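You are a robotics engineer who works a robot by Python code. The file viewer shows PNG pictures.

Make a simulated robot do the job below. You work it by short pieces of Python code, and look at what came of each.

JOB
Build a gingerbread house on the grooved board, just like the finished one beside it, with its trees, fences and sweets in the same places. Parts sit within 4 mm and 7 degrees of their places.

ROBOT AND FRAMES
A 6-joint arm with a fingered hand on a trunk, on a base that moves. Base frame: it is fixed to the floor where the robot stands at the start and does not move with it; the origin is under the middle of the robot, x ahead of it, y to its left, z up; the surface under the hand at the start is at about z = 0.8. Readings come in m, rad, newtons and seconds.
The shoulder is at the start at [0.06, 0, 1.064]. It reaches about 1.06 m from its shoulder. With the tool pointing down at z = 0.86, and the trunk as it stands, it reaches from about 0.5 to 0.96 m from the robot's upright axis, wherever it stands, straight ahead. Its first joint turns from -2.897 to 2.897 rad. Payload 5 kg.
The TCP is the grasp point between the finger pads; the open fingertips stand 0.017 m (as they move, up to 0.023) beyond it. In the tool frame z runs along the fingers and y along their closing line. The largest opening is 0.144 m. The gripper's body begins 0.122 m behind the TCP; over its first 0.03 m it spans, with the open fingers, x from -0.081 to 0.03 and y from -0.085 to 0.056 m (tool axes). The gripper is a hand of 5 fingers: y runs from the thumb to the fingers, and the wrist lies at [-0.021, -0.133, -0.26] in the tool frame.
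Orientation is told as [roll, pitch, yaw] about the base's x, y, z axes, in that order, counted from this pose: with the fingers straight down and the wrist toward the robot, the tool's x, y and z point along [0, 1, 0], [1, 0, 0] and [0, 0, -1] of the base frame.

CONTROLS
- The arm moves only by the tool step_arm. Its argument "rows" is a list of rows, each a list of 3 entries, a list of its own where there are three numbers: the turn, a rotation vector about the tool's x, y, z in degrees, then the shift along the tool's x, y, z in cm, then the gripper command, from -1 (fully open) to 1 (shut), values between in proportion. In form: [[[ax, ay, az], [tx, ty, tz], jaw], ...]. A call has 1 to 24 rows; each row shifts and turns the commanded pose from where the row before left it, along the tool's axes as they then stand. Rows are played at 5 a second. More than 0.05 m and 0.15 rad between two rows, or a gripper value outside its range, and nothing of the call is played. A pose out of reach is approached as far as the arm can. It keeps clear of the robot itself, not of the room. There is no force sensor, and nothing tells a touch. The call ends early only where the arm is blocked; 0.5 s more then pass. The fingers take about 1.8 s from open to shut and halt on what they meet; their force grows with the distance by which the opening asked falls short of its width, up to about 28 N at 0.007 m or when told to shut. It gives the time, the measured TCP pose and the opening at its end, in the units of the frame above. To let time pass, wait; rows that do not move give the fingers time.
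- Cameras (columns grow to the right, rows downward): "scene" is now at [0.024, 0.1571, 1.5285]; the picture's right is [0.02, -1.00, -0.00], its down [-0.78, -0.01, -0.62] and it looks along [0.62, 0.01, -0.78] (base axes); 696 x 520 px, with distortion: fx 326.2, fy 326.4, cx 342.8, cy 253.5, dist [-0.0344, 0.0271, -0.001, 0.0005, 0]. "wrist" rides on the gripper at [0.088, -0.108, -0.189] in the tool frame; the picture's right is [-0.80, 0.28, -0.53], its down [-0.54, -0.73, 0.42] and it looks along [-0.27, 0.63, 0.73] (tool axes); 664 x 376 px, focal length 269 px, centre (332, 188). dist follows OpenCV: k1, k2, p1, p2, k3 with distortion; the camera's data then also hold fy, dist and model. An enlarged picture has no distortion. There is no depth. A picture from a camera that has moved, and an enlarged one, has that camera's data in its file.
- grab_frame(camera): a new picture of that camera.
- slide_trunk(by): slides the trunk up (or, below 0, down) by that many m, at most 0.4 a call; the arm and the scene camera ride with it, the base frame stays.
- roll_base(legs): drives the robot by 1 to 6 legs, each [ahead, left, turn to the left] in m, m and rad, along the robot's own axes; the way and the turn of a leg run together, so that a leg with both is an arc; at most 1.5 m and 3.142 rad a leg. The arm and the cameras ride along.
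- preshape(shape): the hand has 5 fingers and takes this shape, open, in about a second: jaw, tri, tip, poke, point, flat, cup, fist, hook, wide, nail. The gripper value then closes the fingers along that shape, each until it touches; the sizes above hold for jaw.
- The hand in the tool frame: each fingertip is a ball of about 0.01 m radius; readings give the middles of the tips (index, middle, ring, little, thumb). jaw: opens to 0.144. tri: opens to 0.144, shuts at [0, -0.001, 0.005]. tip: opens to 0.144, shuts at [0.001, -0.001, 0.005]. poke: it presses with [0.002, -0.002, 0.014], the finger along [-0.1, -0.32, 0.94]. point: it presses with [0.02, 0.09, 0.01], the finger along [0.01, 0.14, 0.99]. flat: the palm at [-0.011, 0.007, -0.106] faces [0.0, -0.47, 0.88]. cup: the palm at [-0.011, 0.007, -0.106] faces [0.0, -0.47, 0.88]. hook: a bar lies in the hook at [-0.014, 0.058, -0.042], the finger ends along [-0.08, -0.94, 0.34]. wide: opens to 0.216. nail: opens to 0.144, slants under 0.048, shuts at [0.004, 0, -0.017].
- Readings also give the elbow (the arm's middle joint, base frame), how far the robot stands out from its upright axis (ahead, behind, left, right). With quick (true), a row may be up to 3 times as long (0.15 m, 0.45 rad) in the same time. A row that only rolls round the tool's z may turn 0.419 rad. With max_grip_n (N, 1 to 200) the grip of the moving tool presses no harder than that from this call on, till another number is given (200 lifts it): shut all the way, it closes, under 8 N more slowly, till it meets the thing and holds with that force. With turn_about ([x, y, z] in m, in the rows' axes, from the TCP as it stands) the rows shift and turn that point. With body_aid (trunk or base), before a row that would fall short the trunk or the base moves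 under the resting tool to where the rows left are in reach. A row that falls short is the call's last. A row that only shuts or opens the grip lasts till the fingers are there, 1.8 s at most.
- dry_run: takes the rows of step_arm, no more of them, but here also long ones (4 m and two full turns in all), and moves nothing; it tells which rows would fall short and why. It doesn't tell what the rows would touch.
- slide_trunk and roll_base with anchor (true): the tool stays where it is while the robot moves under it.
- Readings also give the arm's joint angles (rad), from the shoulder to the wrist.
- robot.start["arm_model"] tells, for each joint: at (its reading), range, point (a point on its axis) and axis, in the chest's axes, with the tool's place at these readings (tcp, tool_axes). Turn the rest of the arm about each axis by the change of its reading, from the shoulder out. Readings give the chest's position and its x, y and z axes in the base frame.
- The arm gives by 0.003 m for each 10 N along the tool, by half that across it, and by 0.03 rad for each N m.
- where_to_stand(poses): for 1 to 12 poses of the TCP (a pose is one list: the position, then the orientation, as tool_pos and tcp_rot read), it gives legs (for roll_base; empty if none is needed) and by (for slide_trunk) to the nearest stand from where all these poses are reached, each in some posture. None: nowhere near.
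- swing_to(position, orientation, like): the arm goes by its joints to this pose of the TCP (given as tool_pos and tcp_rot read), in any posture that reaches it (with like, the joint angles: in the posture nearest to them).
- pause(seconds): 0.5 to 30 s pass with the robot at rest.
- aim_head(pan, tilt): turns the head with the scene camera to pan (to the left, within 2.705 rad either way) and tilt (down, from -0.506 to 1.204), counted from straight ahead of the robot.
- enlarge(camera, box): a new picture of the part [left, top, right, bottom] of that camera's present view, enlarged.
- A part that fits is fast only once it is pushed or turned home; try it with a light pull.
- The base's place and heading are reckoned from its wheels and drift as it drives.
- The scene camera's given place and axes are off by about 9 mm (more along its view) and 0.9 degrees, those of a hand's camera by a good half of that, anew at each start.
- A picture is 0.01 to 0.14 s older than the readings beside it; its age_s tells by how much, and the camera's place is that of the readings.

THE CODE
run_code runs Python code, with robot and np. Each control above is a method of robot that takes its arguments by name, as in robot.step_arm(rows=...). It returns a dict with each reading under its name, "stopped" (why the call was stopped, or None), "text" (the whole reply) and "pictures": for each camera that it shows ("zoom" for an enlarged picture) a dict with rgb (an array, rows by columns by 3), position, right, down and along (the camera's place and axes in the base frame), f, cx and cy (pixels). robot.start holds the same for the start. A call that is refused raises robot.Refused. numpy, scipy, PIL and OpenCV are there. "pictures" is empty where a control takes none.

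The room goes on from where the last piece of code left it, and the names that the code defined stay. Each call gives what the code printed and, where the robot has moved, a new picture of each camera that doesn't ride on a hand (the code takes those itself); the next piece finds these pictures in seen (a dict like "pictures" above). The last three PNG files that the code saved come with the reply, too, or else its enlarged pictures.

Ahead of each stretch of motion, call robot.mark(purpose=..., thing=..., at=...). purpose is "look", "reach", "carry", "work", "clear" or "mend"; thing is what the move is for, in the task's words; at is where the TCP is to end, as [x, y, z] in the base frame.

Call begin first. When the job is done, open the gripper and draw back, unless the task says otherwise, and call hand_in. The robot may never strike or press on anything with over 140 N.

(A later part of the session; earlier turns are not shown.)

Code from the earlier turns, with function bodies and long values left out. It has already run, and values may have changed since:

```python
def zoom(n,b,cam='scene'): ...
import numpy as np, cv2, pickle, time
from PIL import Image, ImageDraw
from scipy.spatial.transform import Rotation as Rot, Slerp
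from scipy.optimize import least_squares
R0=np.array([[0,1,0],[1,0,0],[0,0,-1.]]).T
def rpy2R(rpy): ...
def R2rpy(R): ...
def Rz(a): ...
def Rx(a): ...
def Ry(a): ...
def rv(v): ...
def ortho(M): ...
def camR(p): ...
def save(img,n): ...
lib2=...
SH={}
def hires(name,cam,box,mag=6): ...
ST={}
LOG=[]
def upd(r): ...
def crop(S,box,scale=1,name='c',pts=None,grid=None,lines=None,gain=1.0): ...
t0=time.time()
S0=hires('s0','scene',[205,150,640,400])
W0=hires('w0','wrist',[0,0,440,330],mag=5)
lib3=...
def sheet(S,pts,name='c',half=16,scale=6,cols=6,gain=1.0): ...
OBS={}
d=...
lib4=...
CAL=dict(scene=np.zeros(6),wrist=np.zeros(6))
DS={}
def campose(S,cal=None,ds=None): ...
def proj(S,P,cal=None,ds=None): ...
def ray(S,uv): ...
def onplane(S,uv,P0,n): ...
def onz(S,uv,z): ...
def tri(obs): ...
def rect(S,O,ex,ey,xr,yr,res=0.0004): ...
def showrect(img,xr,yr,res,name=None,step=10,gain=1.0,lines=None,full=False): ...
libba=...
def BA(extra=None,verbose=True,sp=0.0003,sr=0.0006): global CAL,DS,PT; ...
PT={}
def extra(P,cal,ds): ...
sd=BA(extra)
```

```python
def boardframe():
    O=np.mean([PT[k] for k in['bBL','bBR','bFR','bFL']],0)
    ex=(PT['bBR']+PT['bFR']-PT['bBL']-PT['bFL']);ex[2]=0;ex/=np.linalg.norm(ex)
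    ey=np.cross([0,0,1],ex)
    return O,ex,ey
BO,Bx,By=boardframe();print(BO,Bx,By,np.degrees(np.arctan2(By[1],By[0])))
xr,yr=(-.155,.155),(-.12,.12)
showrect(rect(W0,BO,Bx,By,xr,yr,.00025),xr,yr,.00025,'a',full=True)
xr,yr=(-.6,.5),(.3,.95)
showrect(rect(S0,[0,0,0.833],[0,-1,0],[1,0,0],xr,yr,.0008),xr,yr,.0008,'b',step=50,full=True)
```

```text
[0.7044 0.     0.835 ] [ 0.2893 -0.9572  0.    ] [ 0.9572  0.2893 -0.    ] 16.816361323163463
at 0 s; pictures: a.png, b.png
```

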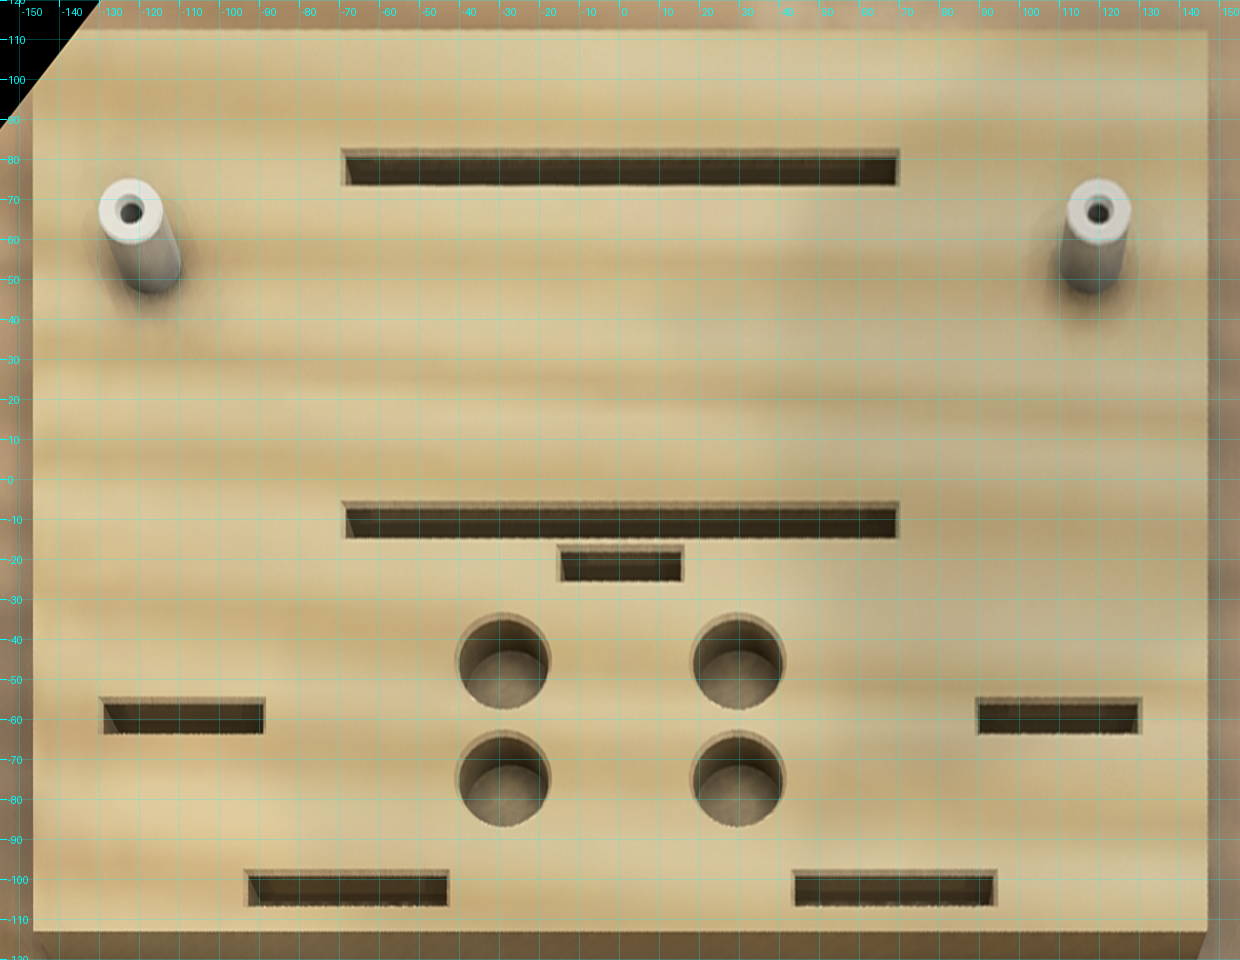

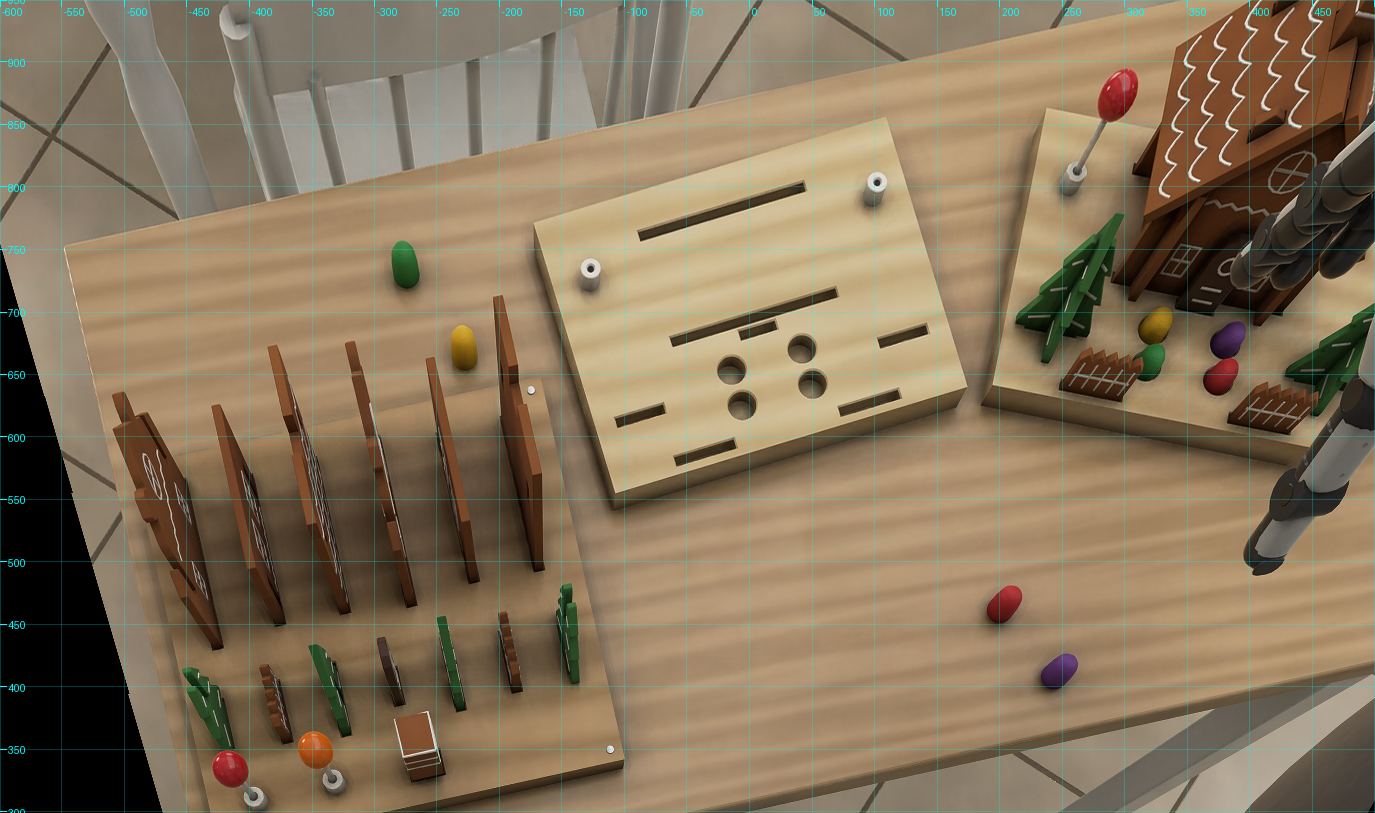

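```python
lib5=r'''
AM=robot.start['arm_model']
AX=np.array(AM['axis']);PP=np.array(AM['point']);Q0=np.array(AM['at']);RG=np.array(AM['range'])
TA=ortho(np.array(AM['tool_axes']).T)
JI=[0,1,3,4,5,6]
def fk(q,chest=None,pts=False):
    R=np.eye(3);t=np.zeros(3);out=[]
    for i in JI:
        out.append(R@PP[i]+t)
        Ri=rv(AX[i]/np.linalg.norm(AX[i])*(q[i]-Q0[i])); ti=PP[i]-Ri@PP[i]
        t=R@ti+t;R=R@Ri
    c=np.array(ST['chest position'] if chest is None else chest)
    if pts: return np.array(out)+c
    return R@np.array(AM['tcp'])+t+c,R@TA
def ik(p,R,q0=None,chest=None):
    q0=np.array(ST['joint angles'] if q0 is None else q0,float)
    def f(x):
        q=np.zeros(7);q[JI]=x;pp,RR=fk(q,chest)
        return np.concatenate([pp-p,0.3*Rot.from_matrix(RR@R.T).as_rotvec()])
    o=least_squares(f,np.clip(q0[JI],RG[JI,0]+1e-3,RG[JI,1]-1e-3),bounds=(RG[JI,0],RG[JI,1]))
    q=np.zeros(7);q[JI]=o.x;return q,np.linalg.norm(o.fun)
def ikpath(poses,q0=None,chest=None,step=0.05):
    q=np.array(ST['joint angles'] if q0 is None else q0,float);p0,Ra=fk(q,chest);Q=[];E=[]
    for p,R in poses:
        w=Rot.from_matrix(R@Ra.T).as_rotvec();n=int(max(np.linalg.norm(p-p0)/step,np.linalg.norm(w)/0.2))+1
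        for s in np.arange(1,n+1)/n:
            q,e=ik(p0+(p-p0)*s,rv(w*s)@Ra,q,chest);Q.append(q);E.append(e)
        p0,Ra=np.array(p,float),R
    return np.array(Q),np.array(E)
def Ryaw(a): return Rz(a)@R0
'''
open('lib5.py','w').write(lib5); exec(lib5)
tests={'gumP':([.41,-.25,.825],[0,17]),'hole':([.65,0,.84],[17,107,-73]),'gumY':([.67,.23,.825],[0,17,60,107,-73]),'gable1':([.5,.445,.94],[103,-77]),'gable4':([.53,.29,.94],[103,-77]),'treeR':([.43,.145,.87],[103,-77]),'treeL':([.37,.425,.87],[103,-77]),'fence':([.42,.19,.85],[103,-77]),'lol':([.31,.40,.89],[13,58,103,-32]),'chim':([.34,.26,.86],[13,103,-77]),'back':([.79,.025,.94],[17,197,-163]),'side':([.73,.06,.89],[107,-73]),'roof':([.58,.18,.88],[13])}
for ch in (1.064,1.17):
  print('chest',ch)
  for k,(p,ys) in tests.items():
    for y in ys:
        path=[(np.array([.55,0.1,1.03]),Ryaw(y/2)),(np.array(p)+[0,0,.12],Ryaw(y)),(np.array(p),Ryaw(y))]
        Q,E=ikpath(path,chest=[0,0,ch],step=.1)
        print(k,y,np.round(Q[-1],2),'err %.3f %.3f'%(E[-1],E.max()),'jump %.2f'%np.abs(np.diff(Q,axis=0)).max())
```

```text
chest 1.064
gumP 0 [ 0.9   0.15  0.    2.42  1.17  0.59 -2.22] err 0.000 0.000 jump 0.59
gumP 17 [ 0.93  0.23  0.    2.3   0.89  0.8  -2.35] err 0.000 0.000 jump 0.58
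hole 17 [ 0.13  0.38  0.    2.02  1.    0.33 -1.5 ] err 0.000 0.000 jump 0.47
hole 107 [ 0.18  0.83  0.    1.27  0.06  1.69 -2.77] err 0.000 0.000 jump 0.27
hole -73 [-0.22  0.54  0.    1.77 -1.13  1.13  1.72] err 0.000 0.000 jump 0.89
gumY 0 [-0.41  0.51  0.    1.86 -1.08  0.34  1.22] err 0.000 0.000 jump 0.49
gumY 17 [-0.34  0.51  0.    1.87 -0.23  0.14  0.19] err 0.000 0.000 jump 0.37
gumY 60 [-0.18  0.63  0.    1.67  0.75  0.7  -1.77] err 0.000 0.000 jump 0.22
gumY 107 [-0.16  0.9   0.    1.18  0.25  1.48 -2.42] err 0.000 0.000 jump 0.25
gumY -73 [-0.57  0.83  0.    1.31 -1.09  1.51  1.69] err 0.000 0.000 jump 0.89
gable1 103 [-0.58  0.5   0.    1.55  0.43  1.16 -1.93] err 0.000 0.000 jump 0.21
gable1 -77 [-0.97  0.82  0.    1.03 -1.22  2.16  1.59] err 0.000 0.000 jump 0.92
gable4 103 [-0.31  0.4   0.    1.71  0.37  1.31 -2.22] err 0.000 0.000 jump 0.16
gable4 -77 [-0.78  0.51  0.    1.53 -1.1   1.79  1.72] err 0.000 0.000 jump 0.92
treeR 103 [-0.05  0.21  0.    2.18  0.42  1.22 -2.58] err 0.000 0.000 jump 0.21
treeR -77 [-0.7   0.2   0.    2.19 -1.01  1.38  2.03] err 0.000 0.000 jump 0.92
treeL 103 [-0.69  0.32  0.    2.02  0.73  0.84 -2.04] err 0.000 0.000 jump 0.16
treeL -77 [-1.13  0.65  0.    1.51 -0.97  1.85  2.01] err 0.000 0.000 jump 0.92
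fence 103 [-0.16  0.24  0.    2.2   0.53  1.11 -2.53] err 0.000 0.000 jump 0.19
fence -77 [-0.79  0.3   0.    2.12 -0.98  1.39  2.09] err 0.000 0.000 jump 0.92
lol 13 [-1.23  0.05  0.    2.32 -1.19  0.75  1.59] err 0.000 0.000 jump 0.40
lol 58 [-0.95 -0.03  0.    2.41  0.28  0.15 -0.4 ] err 0.000 0.000 jump 0.25
lol 103 [-0.74  0.14  0.    2.21  0.75  0.81 -2.  ] err 0.000 0.000 jump 0.17
lol -32 [-1.3   0.28  0.    2.01 -1.07  1.37  1.85] err 0.000 0.000 jump 0.65
chim 13 [-0.93 -0.12  0.    2.57 -1.22  0.53  1.52] err 0.022 0.022 jump 0.40
chim 103 [-0.39  0.08  0.    2.38  0.69  0.96 -2.38] err 0.000 0.000 jump 0.16
chim -77 [-1.03  0.29  0.    2.1  -0.9   1.53  2.18] err 0.000 0.000 jump 0.92
back 17 [ 0.06  0.57  0.    1.45  0.25  0.64 -0.81] err 0.000 0.000 jump 0.37
back 197 [-0.28  0.7   0.    1.39 -0.75  1.41 -3.  ] err 0.259 0.291 jump 0.23
back -163 [-0.1   1.22  0.    0.31 -1.45  2.86  1.59] err 0.077 0.105 jump 0.67
side 107 [ 0.08  1.04  0.    0.77 -0.04  1.95 -2.65] err 0.000 0.000 jump 0.54
side -73 [-0.29  0.7   0.    1.37 -1.11  1.39  1.48] err 0.000 0.000 jump 0.89
roof 13 [-0.32  0.18  0.    2.19 -0.43  0.16  0.41] err 0.000 0.000 jump 0.40
chest 1.17
gumP 0 [ 0.9   0.47  0.    2.39  1.7   0.59 -2.83] err 0.000 0.000 jump 1.19
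gumP 17 [ 0.93  0.52  0.    2.28  1.25  0.71 -2.73] err 0.000 0.000 jump 1.05
hole 17 [ 0.13  0.61  0.    2.01  1.81  0.3  -2.32] err 0.000 0.000 jump 0.90
hole 107 [ 0.18  1.    0.    1.26  0.15  1.52 -2.79] err 0.000 0.000 jump 0.23
hole -73 [-0.22  0.74  0.    1.76 -1.2   0.98  1.95] err 0.000 0.000 jump 1.04
gumY 0 [-0.41  0.73  0.    1.84 -1.76  0.28  1.96] err 0.000 0.000 jump 0.74
gumY 17 [-0.34  0.72  0.    1.85  0.32 -0.09 -0.25] err 0.000 0.000 jump 1.00
gumY 60 [-0.18  0.82  0.    1.65  1.02  0.6  -2.03] err 0.000 0.000 jump 0.23
gumY 107 [-0.16  1.07  0.    1.15  0.34  1.34 -2.47] err 0.000 0.000 jump 0.25
gumY -73 [-0.57  1.01  0.    1.29 -1.07  1.36  1.84] err 0.000 0.000 jump 1.04
gable1 103 [-0.58  0.64  0.    1.61  0.6   0.98 -2.06] err 0.000 0.000 jump 0.20
gable1 -77 [-0.97  0.93  0.    1.11 -1.08  1.92  1.81] err 0.000 0.000 jump 1.07
gable4 103 [-0.31  0.55  0.    1.77  0.52  1.12 -2.34] err 0.000 0.000 jump 0.16
gable4 -77 [-0.78  0.65  0.    1.6  -1.02  1.56  1.93] err 0.000 0.000 jump 1.07
treeR 103 [-0.05  0.45  0.    2.19  0.62  1.01 -2.74] err 0.000 0.000 jump 0.19
treeR -77 [-0.7   0.45  0.    2.2  -1.02  1.13  2.29] err 0.000 0.000 jump 1.07
treeL 103 [-0.69  0.54  0.    2.03  1.02  0.71 -2.33] err 0.000 0.000 jump 0.17
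treeL -77 [-1.13  0.81  0.    1.52 -0.88  1.63  2.18] err 0.000 0.000 jump 1.07
fence 103 [-0.16  0.5   0.    2.2   0.76  0.93 -2.73] err 0.000 0.000 jump 0.18
fence -77 [-0.79  0.54  0.    2.12 -0.97  1.15  2.33] err 0.000 0.000 jump 1.07
lol 13 [-1.23  0.31  0.    2.35 -1.57  0.62  2.11] err 0.000 0.000 jump 0.63
lol 58 [-0.94  0.25  0.    2.44  2.83  0.23 -3.  ] err 0.002 0.002 jump 1.82
lol 103 [-0.74  0.38  0.    2.24  1.12  0.67 -2.38] err 0.000 0.000 jump 0.23
lol -32 [-1.3   0.49  0.    2.04 -1.08  1.15  2.1 ] err 0.000 0.000 jump 0.91
chim 13 [-0.94  0.27  0.    2.57 -2.03  0.51  2.42] err 0.024 0.027 jump 0.61
chim 103 [-0.39  0.37  0.    2.38  1.02  0.8  -2.72] err 0.000 0.000 jump 0.20
chim -77 [-1.03  0.52  0.    2.1  -0.84  1.26  2.39] err 0.000 0.000 jump 1.07
back 17 [ 0.06  0.7   0.    1.51  0.5   0.43 -0.97] err 0.000 0.000 jump 0.54
back 197 [-0.27  0.86  0.    1.36 -0.73  1.31 -3.  ] err 0.235 0.262 jump 0.21
back -163 [-0.1   1.41  0.    0.21 -1.3   2.71  1.75] err 0.066 0.079 jump 0.78
side 107 [ 0.08  1.16  0.    0.82  0.05  1.76 -2.65] err 0.000 0.000 jump 0.41
side -73 [-0.29  0.85  0.    1.39 -1.11  1.23  1.67] err 0.000 0.000 jump 1.04
roof 13 [-0.32  0.42  0.    2.21 -2.79  0.16  2.78] err 0.000 0.000 jump 1.49
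at 0 s; pictures: none, as the robot has not moved
```

```python
lib6=r'''
CMD=dict(p=ST['p'].copy(),R=ST['R'].copy(),jaw=-1.0)
def jaw_for(w,W=0.144): return float(np.clip(1-2*w/W,-1,1))
def plan(wps,vmax=0.045,wmax=0.135,ease=True,blend=0.03,start=None,n=None,jaw_by=1.0):
    """wps: list of (p,R,jaw); a smooth path through them -> list of (p,R,jaw), one per row"""
    s0=start or (CMD['p'],CMD['R'],CMD['jaw'])
    W=[s0]
    for p,R,j in wps: W.append((np.array(W[-1][0] if p is None else p,float),W[-1][1] if R is None else R,W[-1][2] if j is None else j))
    L=[max(np.linalg.norm(b[0]-a[0])/vmax,Rot.from_matrix(b[1]@a[1].T).magnitude()/wmax,1e-3) for a,b in zip(W,W[1:])]
    c=np.concatenate([[0],np.cumsum(L)]);T=c[-1]
    sl=Slerp(c,Rot.from_matrix([w[1] for w in W]));Pm=np.array([w[0] for w in W]);J=[w[2] for w in W]
    if n is None: n=int(np.ceil(T+(1.5 if ease and T>0.3 else 0)))
    n=max(n,1)
    v=np.ones(n)
    if ease and n>=3: v[0]=0.55;v[-1]=0.35; 
    if ease and n>=5: v[-2]=0.7
    while (v/v.sum()*T).max()>1.04: v=np.insert(v,1,1.0)
    s=np.minimum(np.cumsum(v/v.sum())*T,T);out=[]
    b=blend/vmax
    for x in s:
        h=min(b,x,T-x); xs=np.linspace(x-h,x+h,9)
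        p=np.array([np.interp(xs,c,Pm[:,i]).mean() for i in range(3)])
        out.append((p,sl(np.clip(xs,0,T)).mean().as_matrix(),float(np.interp(x,c,J))))
    return out
def torows(path,start=None):
    p,R=(CMD['p'],CMD['R']) if start is None else start[:2];rows=[]
    for q,Q,j in path:
        rows.append([np.degrees(Rot.from_matrix(R.T@Q).as_rotvec()).round(5).tolist(),(R.T@(q-p)*100).round(5).tolist(),round(float(j),4)]);p,R=q,Q
    return rows
def check(path,show=True):
    q=np.array(ST['joint angles']);Q=[q];E=[]
    for p,R,j in path:
        q,e=ik(p,R,q);Q.append(q);E.append(e)
    Q=np.array(Q);d=np.abs(np.diff(Q,axis=0)).max()
    if show: print('rows',len(path),'ikerr %.4f'%max(E),'max dq %.2f'%d,'min|q6| %.2f'%np.abs(Q[:,5]).min(),'qend',Q[-1].round(2))
    return max(E),d
def report():
    e=ST['p']-CMD['p'];w=np.degrees(Rot.from_matrix(ST['R']@CMD['R'].T).as_rotvec())
    print('t %.1f'%ST['t'],'p',ST['p'],'rpy',np.degrees(ST['tcp_rot']).round(2),'err mm',(e*1000).round(1),'deg',w.round(2),'width',ST['width'],'stopped',ST['stopped'],'chest z',ST['chest position'][2])
def run(path,**kw):
    for i in range(0,len(path),24):
        seg=path[i:i+24]
        r=upd(robot.step_arm(rows=torows(seg),**kw))
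        CMD['p'],CMD['R'],CMD['jaw']=seg[-1][0].copy(),seg[-1][1].copy(),seg[-1][2]
        if r['stopped']: print('STOPPED',r['text']);break
    report();return r
def go(wps,grip=None,**kw):
    path=plan(wps,**kw);e,d=check(path)
    assert e<0.002,'ik'
    return run(path,**({'max_grip_n':grip} if grip else {}))
def setjaw(j,grip=None):
    return run([(CMD['p'],CMD['R'],j)],**({'max_grip_n':grip} if grip else {}))
def mark(purpose,thing,at): robot.mark(purpose=purpose,thing=thing,at=[round(float(v),4) for v in at])
def tips(): return ST['p']+np.array(ST['fingertips'])@ST['R'].T
'''
open('lib6.py','w').write(lib6); exec(lib6)
for k,uv,uw in [('gP',(1866,986),(668/.55+1,858/.55+1.5)),('gR',(1722,867),(644/.55,715/.55+1))]:
    print(k,tri([(S0,uv),(W0,uw)]))
gP=tri([(S0,(1866,986)),(W0,(668/.55+1,858/.55+1.5))])[0]
mark('reach','purple gumdrop',gP)
r=upd(robot.preshape(shape='tri'));print(r['text'])
path=plan([(gP+[0,0,.075],Ryaw(0),jaw_for(.05))]);check(path)
print(robot.dry_run(rows=torows(path))['text'])
```

```text
gP (array([ 0.4174, -0.2522,  0.8246]), np.float64(0.00015707079684571868))
gR (array([ 0.4715, -0.2076,  0.8254]), np.float64(0.0002730027344201295))
t: 0.9
tool_pos: [0.4545, -0.2471, 1.0332]
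tcp_rot: [-0.001, 0.001, -0.002]
width: 0.1431
shape: tri
fingertips: [[0.0124, 0.0813, 0.0052], [-0.0123, 0.082, 0.0063], [-0.0359, -0.01, -0.075], [-0.0522, -0.0133, -0.0807], [0.0001, -0.0827, 0.003]]
joint angles: [0.796, -0.161, 0.0, 2.14, 0.405, 0.922, -1.417]
elbow: [0.0451, 0.011, 1.4205]
trunk travel left (down, up): [-0.473, 0.117]
robot x, y, heading: [-0.0048, 0.0029, 0.0]
stands out: [0.563, 0.319, 0.319, 0.335]
chest position: [-0.0004, 0.0006, 1.0639]
chest axes: [[1.0, 0.0, -0.0003], [0.0, 1.0, 0.0002], [0.0003, -0.0002, 1.0]]
head pan, tilt: [0.019, 0.901]
rows 5 ikerr 0.0000 max dq 0.12 min|q6| 0.68 qend [ 0.88 -0.02  0.    2.36  0.81  0.68 -1.85]
every row is in reach
fingertips at the last pose, as now bent (base frame): [[0.499, -0.24, 0.895], [0.5, -0.265, 0.894], [0.408, -0.288, 0.975], [0.405, -0.303, 0.98], [0.335, -0.252, 0.896]]
at 1 s; pictures: scene
```

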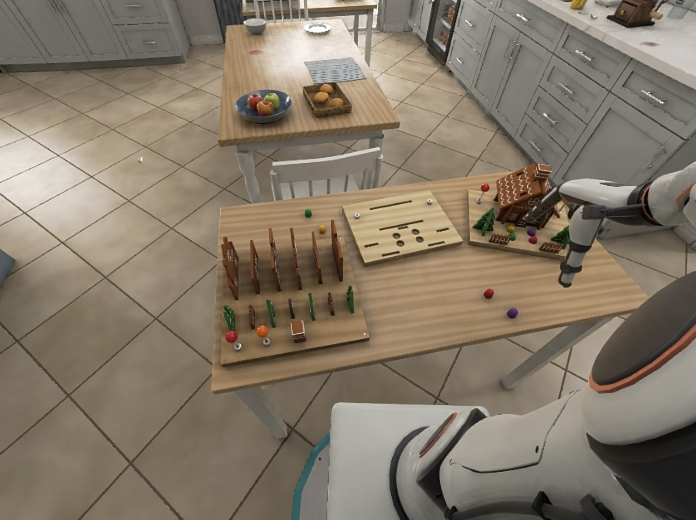

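```python
go([(gP+[-.004,0,.06],Ryaw(0),jaw_for(.045))])
print(ST['text'])
def snap(name='w',cam='wrist',scale=1.5):
    p=robot.grab_frame(camera=cam)['pictures'][cam]
    im=Image.fromarray(p['rgb']);im.resize((int(im.size[0]*scale),int(im.size[1]*scale)),Image.BICUBIC).save(name+'.png');return p
p=snap()
print((p['position']-ST['p'])@ST['R'],(W0['pos']-W0['state']['p'])@W0['state']['R'])
print(np.degrees(Rot.from_matrix((ST['R'].T@camR(p))@(W0['state']['R'].T@W0['R']).T).as_rotvec()),p['age_s'])
```

```text
rows 5 ikerr 0.0000 max dq 0.14 min|q6| 0.66 qend [ 0.89  0.01  0.    2.38  0.88  0.66 -1.92]
t 2.5 p [ 0.4144 -0.251   0.8852] rpy [0.06 0.06 0.  ] err mm [1.  1.2 0.6] deg [ 0.06  0.06 -0.  ] width 0.0512 stopped None chest z 1.0639
t: 2.5
tool_pos: [0.4144, -0.251, 0.8852]
tcp_rot: [0.001, 0.001, 0.0]
width: 0.0512
shape: tri
fingertips: [[0.0121, 0.0352, 0.0063], [-0.0134, 0.0333, 0.006], [-0.0364, -0.0096, -0.0783], [-0.0523, -0.0115, -0.0879], [-0.0001, -0.037, 0.0047]]
joint angles: [0.89, 0.002, 0.0, 2.384, 0.874, 0.661, -1.915]
elbow: [0.0856, -0.0325, 1.4172]
joints allow a turn about the tool's z of: [0.349, -1.396]
trunk travel left (down, up): [-0.473, 0.117]
robot x, y, heading: [-0.0048, 0.0029, 0.0]
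stands out: [0.5, 0.319, 0.319, 0.339]
chest position: [-0.0004, 0.0005, 1.0639]
chest axes: [[1.0, 0.0, -0.0003], [0.0, 1.0, 0.0002], [0.0003, -0.0002, 1.0]]
head pan, tilt: [0.019, 0.901]
[ 0.0887 -0.1092 -0.1897] [ 0.0898 -0.1077 -0.1875]
[-0.0611 -0.1049  0.0346] 0.119
at 3 s; pictures: scene, w.png
```

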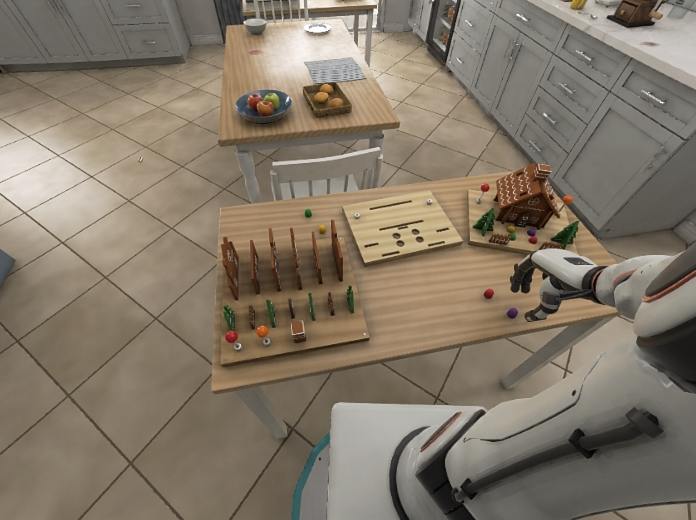

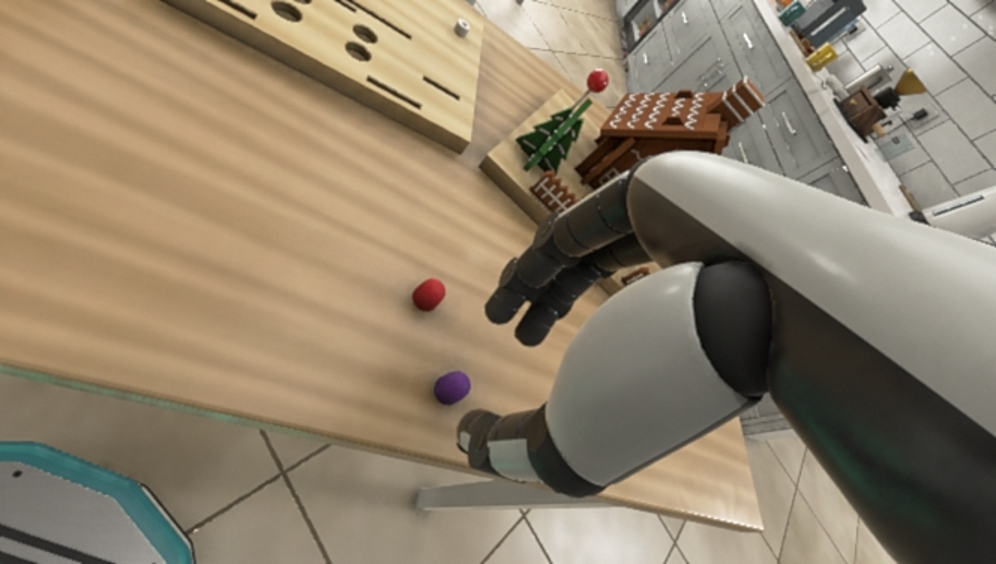

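```python
S1=hires('s1','scene',[465,150,610,335])
W1=hires('w1','wrist',[110,0,520,320],mag=4)
print(S1['pos'],S1['R'].T,S0['pos'])
print(fk(np.array(ST['joint angles']))[0],ST['p'],CMD['p'])
crop(S1,[0,0,S1['rgb'].shape[1],700],1.4,'a',grid=100,gain=1.3)
crop(W1,[0,0,W1['rgb'].shape[1],W1['rgb'].shape[0]],0.8,'b',grid=100,gain=1.3)
```

```text
[0.0239 0.157  1.5285] [[ 0.0187 -0.9998 -0.0003]
 [-0.7834 -0.0145 -0.6214]
 [ 0.6213  0.0118 -0.7835]] [0.024  0.1571 1.5285]
[ 0.4127 -0.2504  0.8859] [ 0.4144 -0.251   0.8852] [ 0.4134 -0.2522  0.8846]
at 3 s; pictures: a.png, b.png
```

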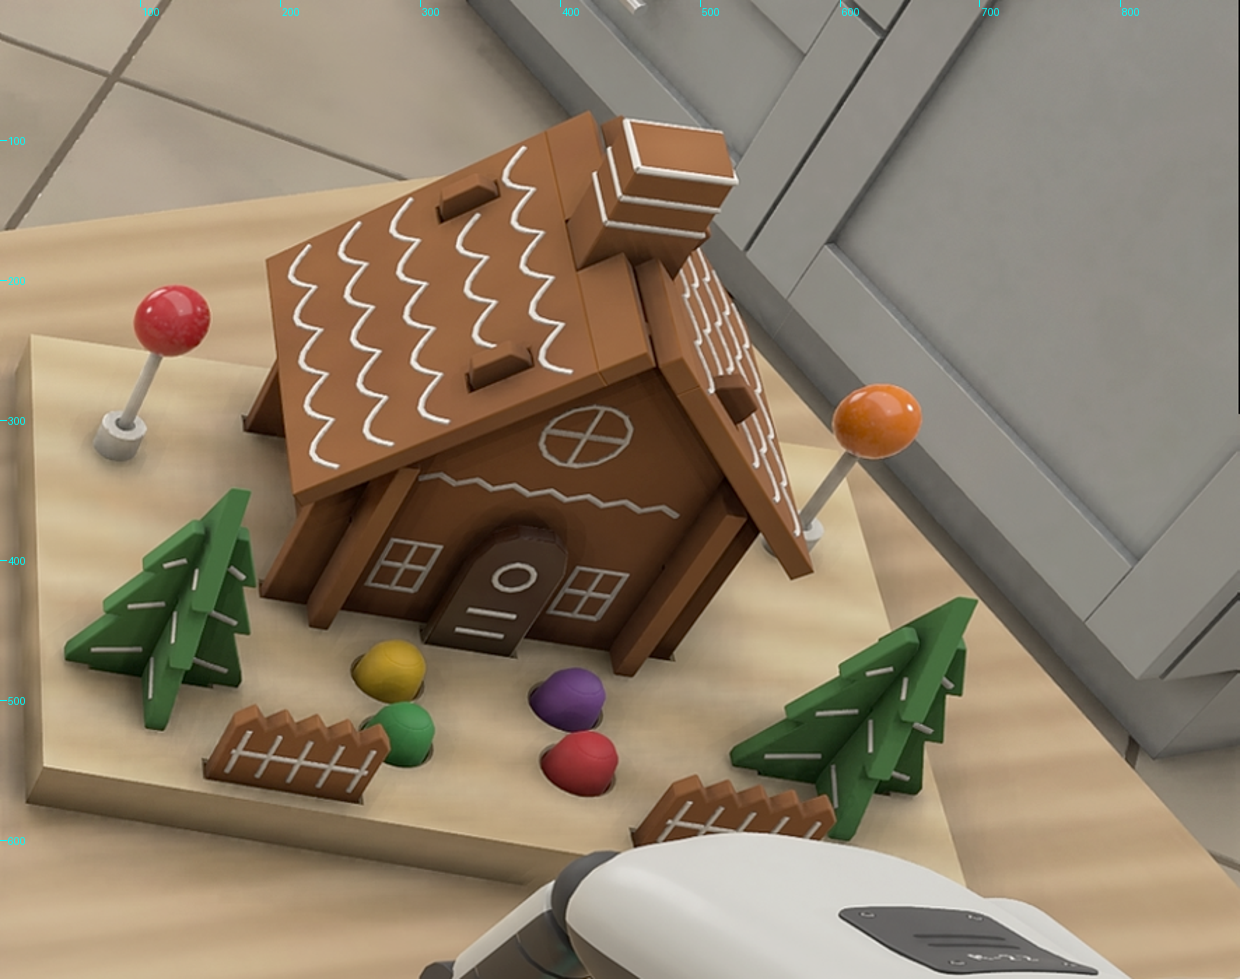

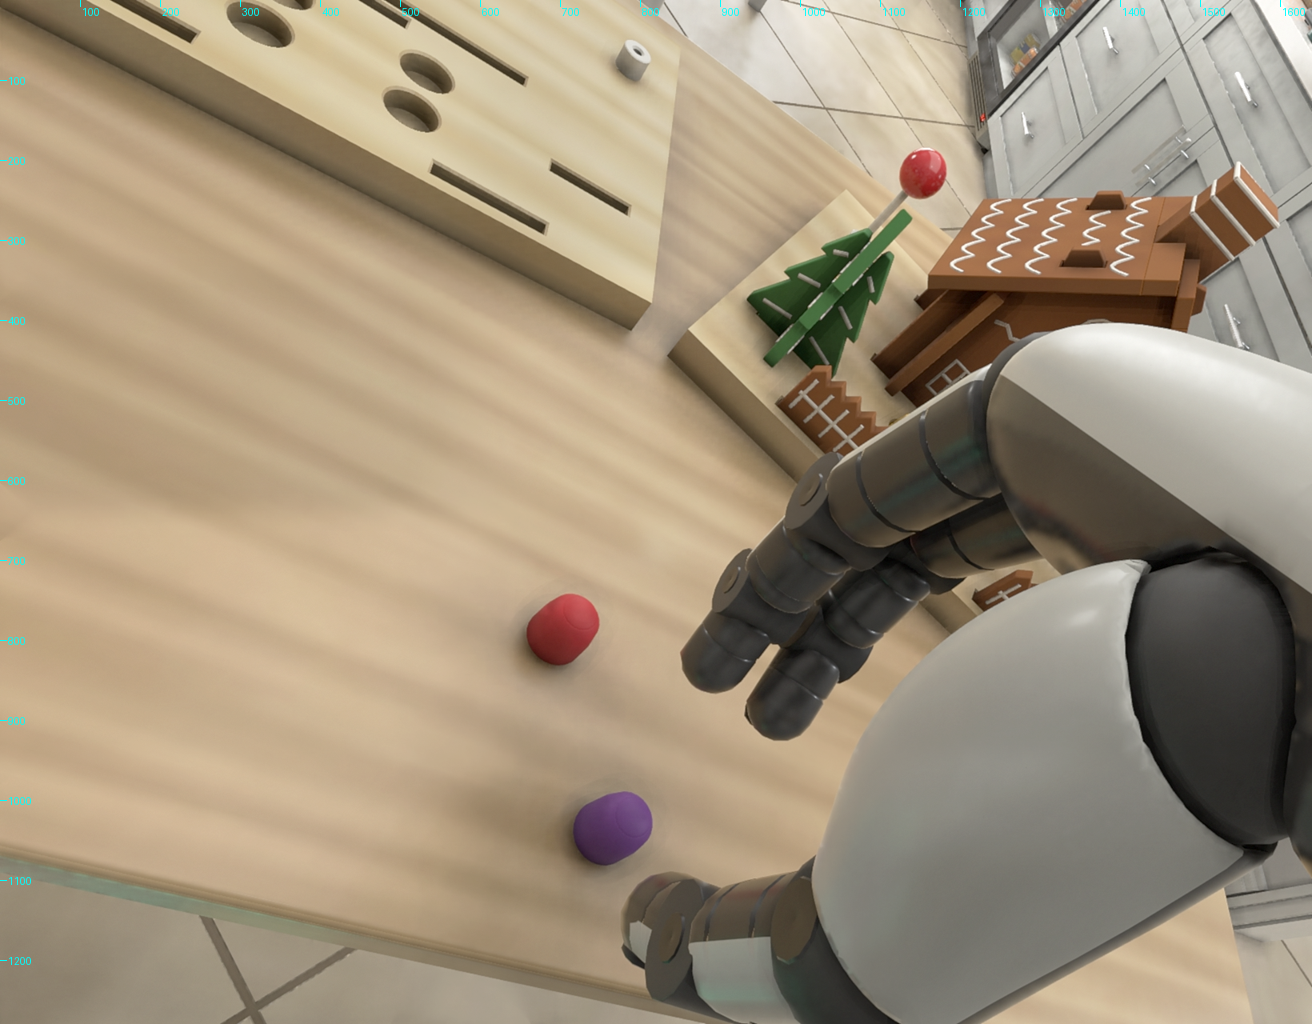

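```python
o={k:(u/0.8,v/0.8) for k,(u,v) in dict(bBR=(680,52),bFR=(652,301),sR=(634,49),hBR=(427,72),hFR=(412,109),hFL=(260,24),mBL=(846,190),mFL=(688,328),mlol=(923,173),bFRb=(633,330),mFLb=(668,355)).items()}
sheet(W1,o,'a',half=56,scale=2)
sheet(S0,dict(bFRb=(1556,572),mFLb=(1597,573),bFLb=(971,704)),'b',half=28,scale=4)
sheet(W0,dict(bFRb=(724/.55,463/.55),mFLb=(751/.55,479/.55),bFLb=(137/.55,252/.55)),'c',half=28,scale=4)
```

```text
at 3 s; pictures: a.png, b.png, c.png
```

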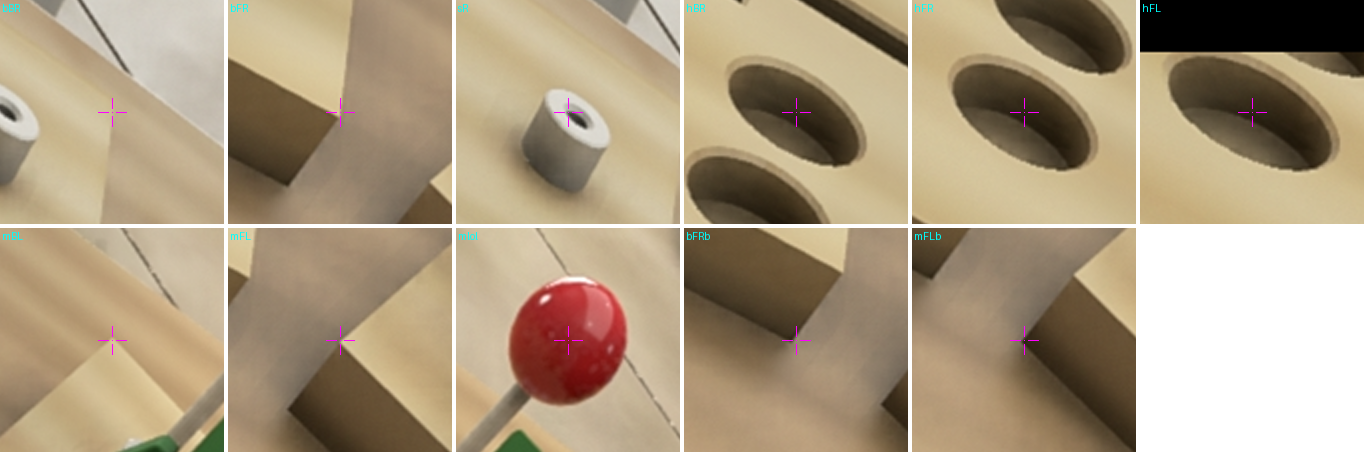

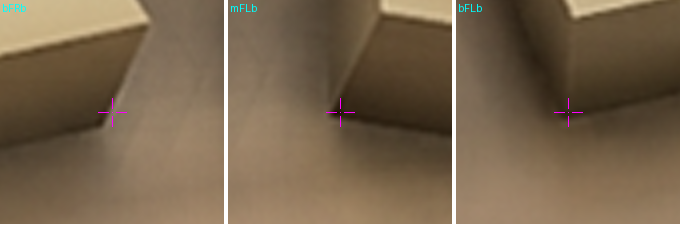

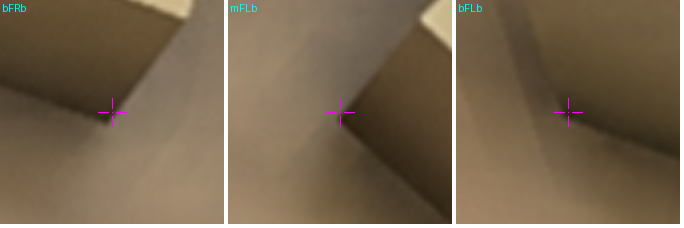

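```python
d=dict(bBR=(0.5,0),bFR=(-.5,1.5),sR=(4.7,3.2),hBR=(-0.2,-0.5),hFR=(-0.7,0),hFL=(-1,-1),mBL=(.5,-1),mFL=(0,1),mlol=(0,0.2),bFRb=(-1.5,0.5),mFLb=(0,0.5))
OBS['w1']={k:(o[k][0]+v[0],o[k][1]+v[1]) for k,v in d.items()}
OBS['s0'].update(bFRb=(1553.8,575.5),mFLb=(1594.8,574.2),bFLb=(970.7,705.3))
OBS['w0'].update(bFRb=(724/.55-.7,463/.55+3),mFLb=(751/.55+.5,479/.55+1.2),bFLb=(137/.55-.3,252/.55+.5))
def extra(P,cal,ds):
    r=[]
    top=[k for k in P if k in('bBL','bBR','bFR','bFL','hBL','hBR','hFL','hFR','mBL','mFL') or k.startswith('t_')]
    z=np.mean([P[k][2] for k in top]); r+=[(P[k][2]-z)/0.0001 for k in top]
    r.append((P['sL'][2]-P['sR'][2])/0.0001)
    r+=list((P['bBL']+P['bFR']-P['bBR']-P['bFL'])[:2]/0.0002)
    r.append((np.linalg.norm(P['bBL']-P['bFR'])-np.linalg.norm(P['bBR']-P['bFL']))/0.0002)
    for k in('bFR','mFL','bFL'): r+=list((P[k]-P[k+'b'])[:2]/0.0002)
    r+=[(P['bFRb'][2]-P['mFLb'][2])/.0002,(P['bFRb'][2]-P['bFLb'][2])/.0002]
    return r
sd=BA(extra,sp=0.0006,sr=0.001)
for k in ['bBL','bFL','bFR','bFRb','hBR']: print(k,PT[k],sd[2][k]*1000)
print(np.linalg.norm(PT['bBL']-PT['bBR']),np.linalg.norm(PT['bBL']-PT['bFL']))
gP=tri([(S0,(1866,986)),(W0,(668/.55+1,858/.55+1.5)),(W1,(613/.8,828/.8))]);print(gP)
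gR=tri([(S0,(1722,867)),(W0,(644/.55,715/.55+1)),(W1,(563/.8,629/.8))]);print(gR)
def circ(S,c,r,n=24):
    p,_=campose(S);d=c-p;d/=np.linalg.norm(d);a=np.cross(d,[0,0,1]);a/=np.linalg.norm(a);b=np.cross(d,a)
    t=np.linspace(0,2*np.pi,n+1)[:,None];return proj(S,c+r*(np.cos(t)*a+np.sin(t)*b))
crop(W1,[620,680,1220,1280],1.5,'a',lines=[circ(W1,c,.01) for c in tips()[[0,1,4]]],gain=1.5)
h,w=S1['rgb'].shape[:2]
crop(S1,[200,550,w,h],1.5,'b',lines=[circ(S1,c,.01) for c in tips()[[0,1,4]]],gain=1.5)
```

```text
cost 29.46133946023065 n 60
scene [-2.3655 -9.7206 -2.3712 -2.3358  1.2324 -8.0114] +- [3.4644 3.6754 4.9482 2.7614 3.6223 3.966 ]
wrist [-0.7748  2.7511  1.2535  3.728   5.3649 -3.1978] +- [2.7593 3.1697 4.3914 3.2893 2.5603 3.7797]
s0 rms 0.35 ds [ 0.0699  0.0345  0.0728 -0.0686  0.0273  0.0614] {}
w0 rms 0.35 ds [-0.1827 -0.574  -0.1156 -1.8037  0.0469 -0.4456] {}
w1 rms 1.14 ds [ 0.1113  0.5281  0.0424  1.4326 -0.2296  0.5385] {'bBR': [0.2, -5.2]}
bBL [0.7732 0.1751 0.8325] [5.4832 4.1379 4.6831]
bFL [0.5559 0.1093 0.8325] [4.4339 3.4837 4.6829]
bFR [ 0.6413 -0.1732  0.8325] [4.5854 3.5203 4.682 ]
bFRb [ 0.6413 -0.1732  0.8134] [4.5896 3.5226 4.7558]
hBR [ 0.6722 -0.0404  0.8325] [4.736  3.5454 4.6832]
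0.29516251799800586 0.22699901392384778
(array([ 0.4189, -0.2531,  0.8216]), np.float64(0.00030158815385741405))
(array([ 0.4735, -0.2084,  0.8219]), np.float64(0.0005154350647339197))
at 3 s; pictures: a.png, b.png
```

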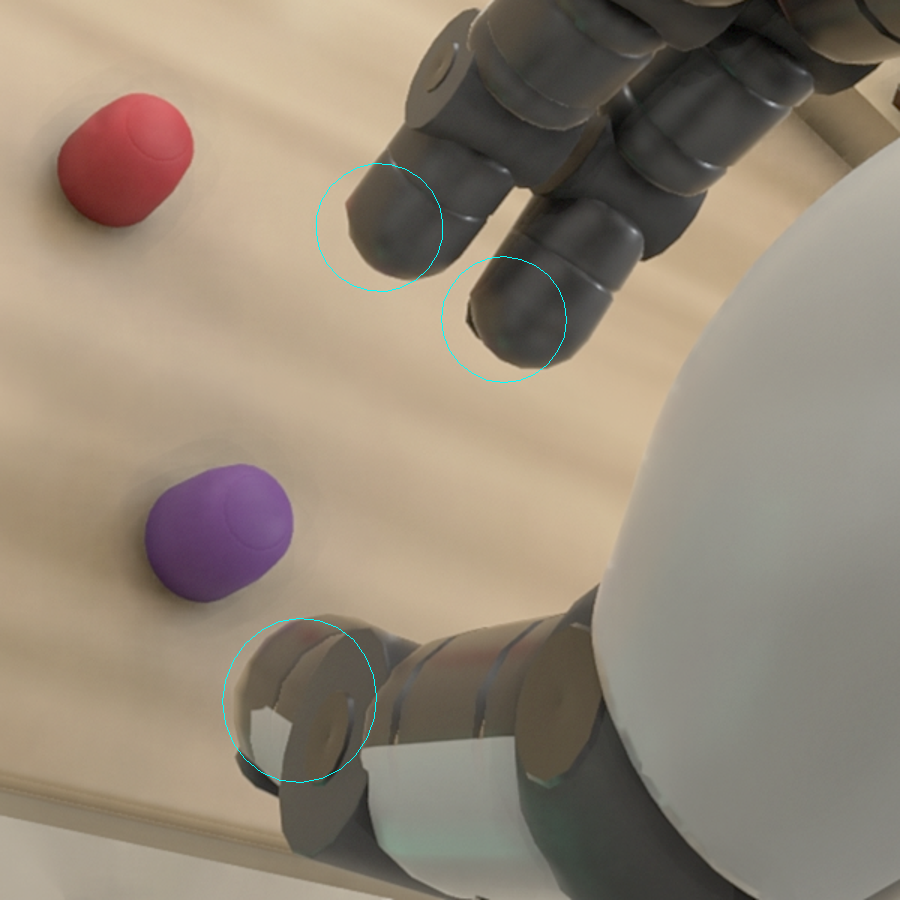

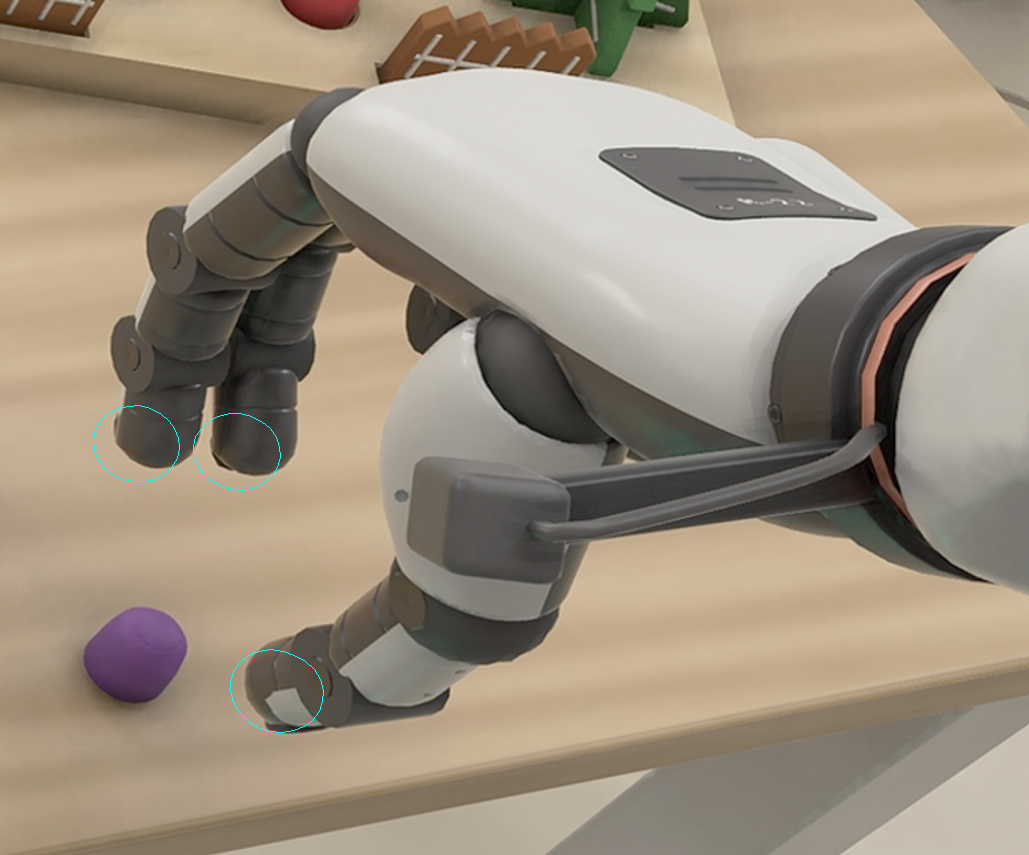

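```python
OBS['w1'].pop('bBR')
def stips(S): 
    s=S['state'];return s['p']+np.array(s['fingertips'])@s['R'].T
TIPOBS=[('w1',0,(620+410/1.5,680+218/1.5)),('w1',1,(620+533/1.5,680+307/1.5)),('s1',0,(200+159/1.5,550+427/1.5)),('s1',1,(200+255/1.5,550+433/1.5))]
extra0=extra
def extra(P,cal,ds):
    r=extra0(P,cal,ds)
    for s,i,uv in TIPOBS:
        S=SH[s];X=stips(S)[i];dist=np.linalg.norm(X-S['pos'])
        r+=list((proj(S,X,cal,ds)-uv)*dist/S['f']/0.0012)
    return r
sd=BA(extra,sp=0.0006,sr=0.001)
for k in ['bBL','bFL','bFR','bFRb','hBR']: print(k,PT[k],sd[2][k]*1000)
print(np.linalg.norm(PT['bBL']-PT['bBR']),np.linalg.norm(PT['bBL']-PT['bFL']))
zt=PT['bFRb'][2]
def gumlines(S,c,r0=.0103,r1=.0082,h=.017,H=.022):
    t=np.linspace(0,2*np.pi,33)[:,None];cs=np.cos(t)*[1,0,0]+np.sin(t)*[0,1,0]
    return [proj(S,c+r0*cs),proj(S,c+r1*cs+[0,0,h]),proj(S,c+.0055*cs+[0,0,H-.001])]
g=tri([(S0,(1866,986)),(W0,(668/.55+1,858/.55+1.5)),(W1,(613/.8,828/.8))]);print(g);gP=g[0]
g=tri([(S0,(1722,867)),(W0,(644/.55,715/.55+1)),(W1,(563/.8,629/.8))]);print(g);gR=g[0]
crop(W1,[620,680,1120,1280],1.8,'a',lines=[circ(W1,c,.01) for c in tips()[[0,1,4]]]+gumlines(W1,np.array([*gP[:2],zt]))+gumlines(W1,np.array([*gR[:2],zt])),gain=1.5)
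```

```text
cost 18.111642921348217 n 66
scene [-5.8405 -5.4452 -1.0249 -3.6869  0.4355 -9.2661] +- [3.1795 2.4146 4.6515 2.7016 3.3446 3.9986]
wrist [-5.3414  3.731   2.6399  1.2123  4.7067 -5.6747] +- [1.0818 1.2313 3.9376 2.9728 2.549  3.9116]
s0 rms 0.35 ds [ 0.1143 -0.1535  0.2289 -0.724  -0.285  -0.1053] {}
w0 rms 0.28 ds [-0.0867 -0.5109 -0.1308 -1.709  -0.4444 -0.1421] {}
w1 rms 0.27 ds [-0.0273  0.5753 -0.0367  1.259   0.3614  0.242 ] {}
bBL [0.7718 0.1788 0.8264] [4.6912 2.8281 3.7266]
bFL [0.5542 0.1125 0.8264] [3.4547 2.1745 3.7271]
bFR [ 0.6405 -0.1707  0.8264] [3.3958 1.9538 3.7249]
bFRb [ 0.6404 -0.1708  0.8072] [3.3985 1.9524 3.7989]
hBR [ 0.671  -0.0375  0.8264] [3.6798 2.0136 3.7265]
0.29609276768366355 0.22748323568984294
(array([ 0.4173, -0.2513,  0.8159]), np.float64(0.0003132755985778754))
(array([ 0.472 , -0.2063,  0.8162]), np.float64(0.0004511027083571379))
at 3 s; pictures: a.png
```

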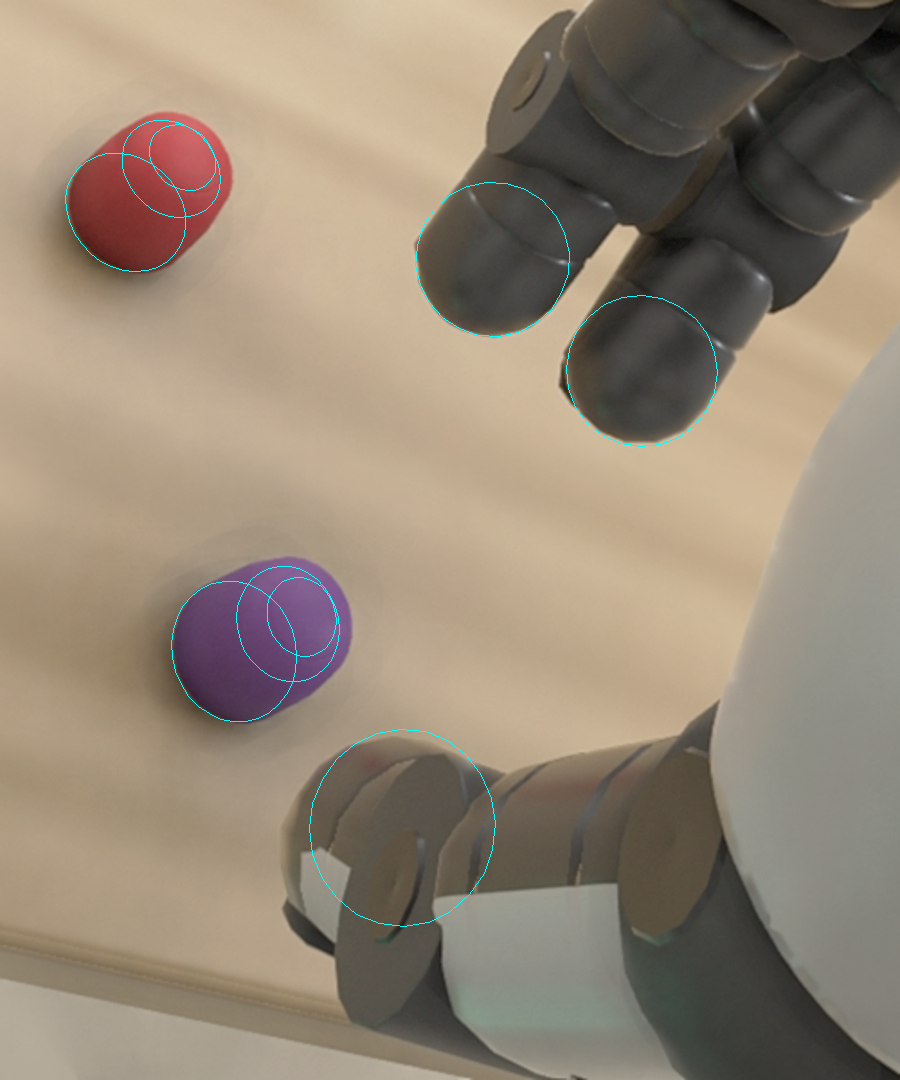

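```python
pg=np.array([0.418-.003,-0.252-.0005,0.827])
mark('reach','purple gumdrop',pg)
go([(pg,Ryaw(0),jaw_for(.032))],vmax=.03)
print(ST['fingertips'])
W2=hires('w2','wrist',[250,170,416,290],mag=4)
S2=hires('s2','scene',[470,270,586,356])
crop(W2,[0,0,*W2['rgb'].shape[1::-1]],1.3,'a',lines=[circ(W2,c,.01) for c in tips()[[0,1,4]]]+gumlines(W2,np.array([*gP[:2],zt])),gain=1.5)
crop(S2,[0,0,*S2['rgb'].shape[1::-1]],1.3,'b',lines=[circ(S2,c,.01) for c in tips()[[0,1,4]]]+gumlines(S2,np.array([*gP[:2],zt])),gain=1.5)
def camtcp(S):
    Rt=S['R']@RCT.T; return S['pos']-Rt@PCT,Rt
RCT=Rot.from_matrix([s['state']['R'].T@s['R'] for s in(W0,W1,W2)]).mean().as_matrix();PCT=np.array([.0885,-.108,-.189])
for s in(W0,W1,W2): print((s['pos']-s['state']['p'])@s['state']['R'],np.degrees(Rot.from_matrix((s['state']['R'].T@s['R'])@RCT.T).as_rotvec()),camtcp(s)[0],fk(np.array(s['state']['joint angles']))[0],s['state']['p'],np.degrees(R2rpy(camtcp(s)[1])))
```

```text
rows 4 ikerr 0.0000 max dq 0.10 min|q6| 0.59 qend [ 0.89  0.16  0.    2.4   1.16  0.59 -2.2 ]
t 4.0 p [ 0.4157 -0.2521  0.8278] rpy [0.11 0.17 0.  ] err mm [0.7 0.4 0.8] deg [ 0.11  0.17 -0.  ] width 0.0297 stopped None chest z 1.0639
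[[0.012, 0.0241, 0.0048], [-0.0117, 0.0248, 0.0049], [-0.0344, -0.0101, -0.0809], [-0.0517, -0.0117, -0.0887], [-0.0002, -0.0227, 0.0036]]
[ 0.0898 -0.1077 -0.1875] [0.0253 0.0523 0.0011] [ 0.4548 -0.2456  1.0314] [ 0.4547 -0.246   1.0334] [ 0.4546 -0.2471  1.033 ] [ 0.1096  0.0826 -0.001 ]
[ 0.0887 -0.1092 -0.1897] [-0.0358 -0.0525  0.0356] [ 0.4133 -0.2511  0.8861] [ 0.4128 -0.2505  0.8859] [ 0.4144 -0.251   0.8852] [ 0.0047  0.0215 -0.0356]
[ 0.0892 -0.1075 -0.1891] [ 0.0104  0.0002 -0.0367] [ 0.4163 -0.2514  0.8279] [ 0.4152 -0.251   0.828 ] [ 0.4157 -0.2521  0.8278] [0.1149 0.1822 0.0367]
at 4 s; pictures: scene, a.png, b.png
```

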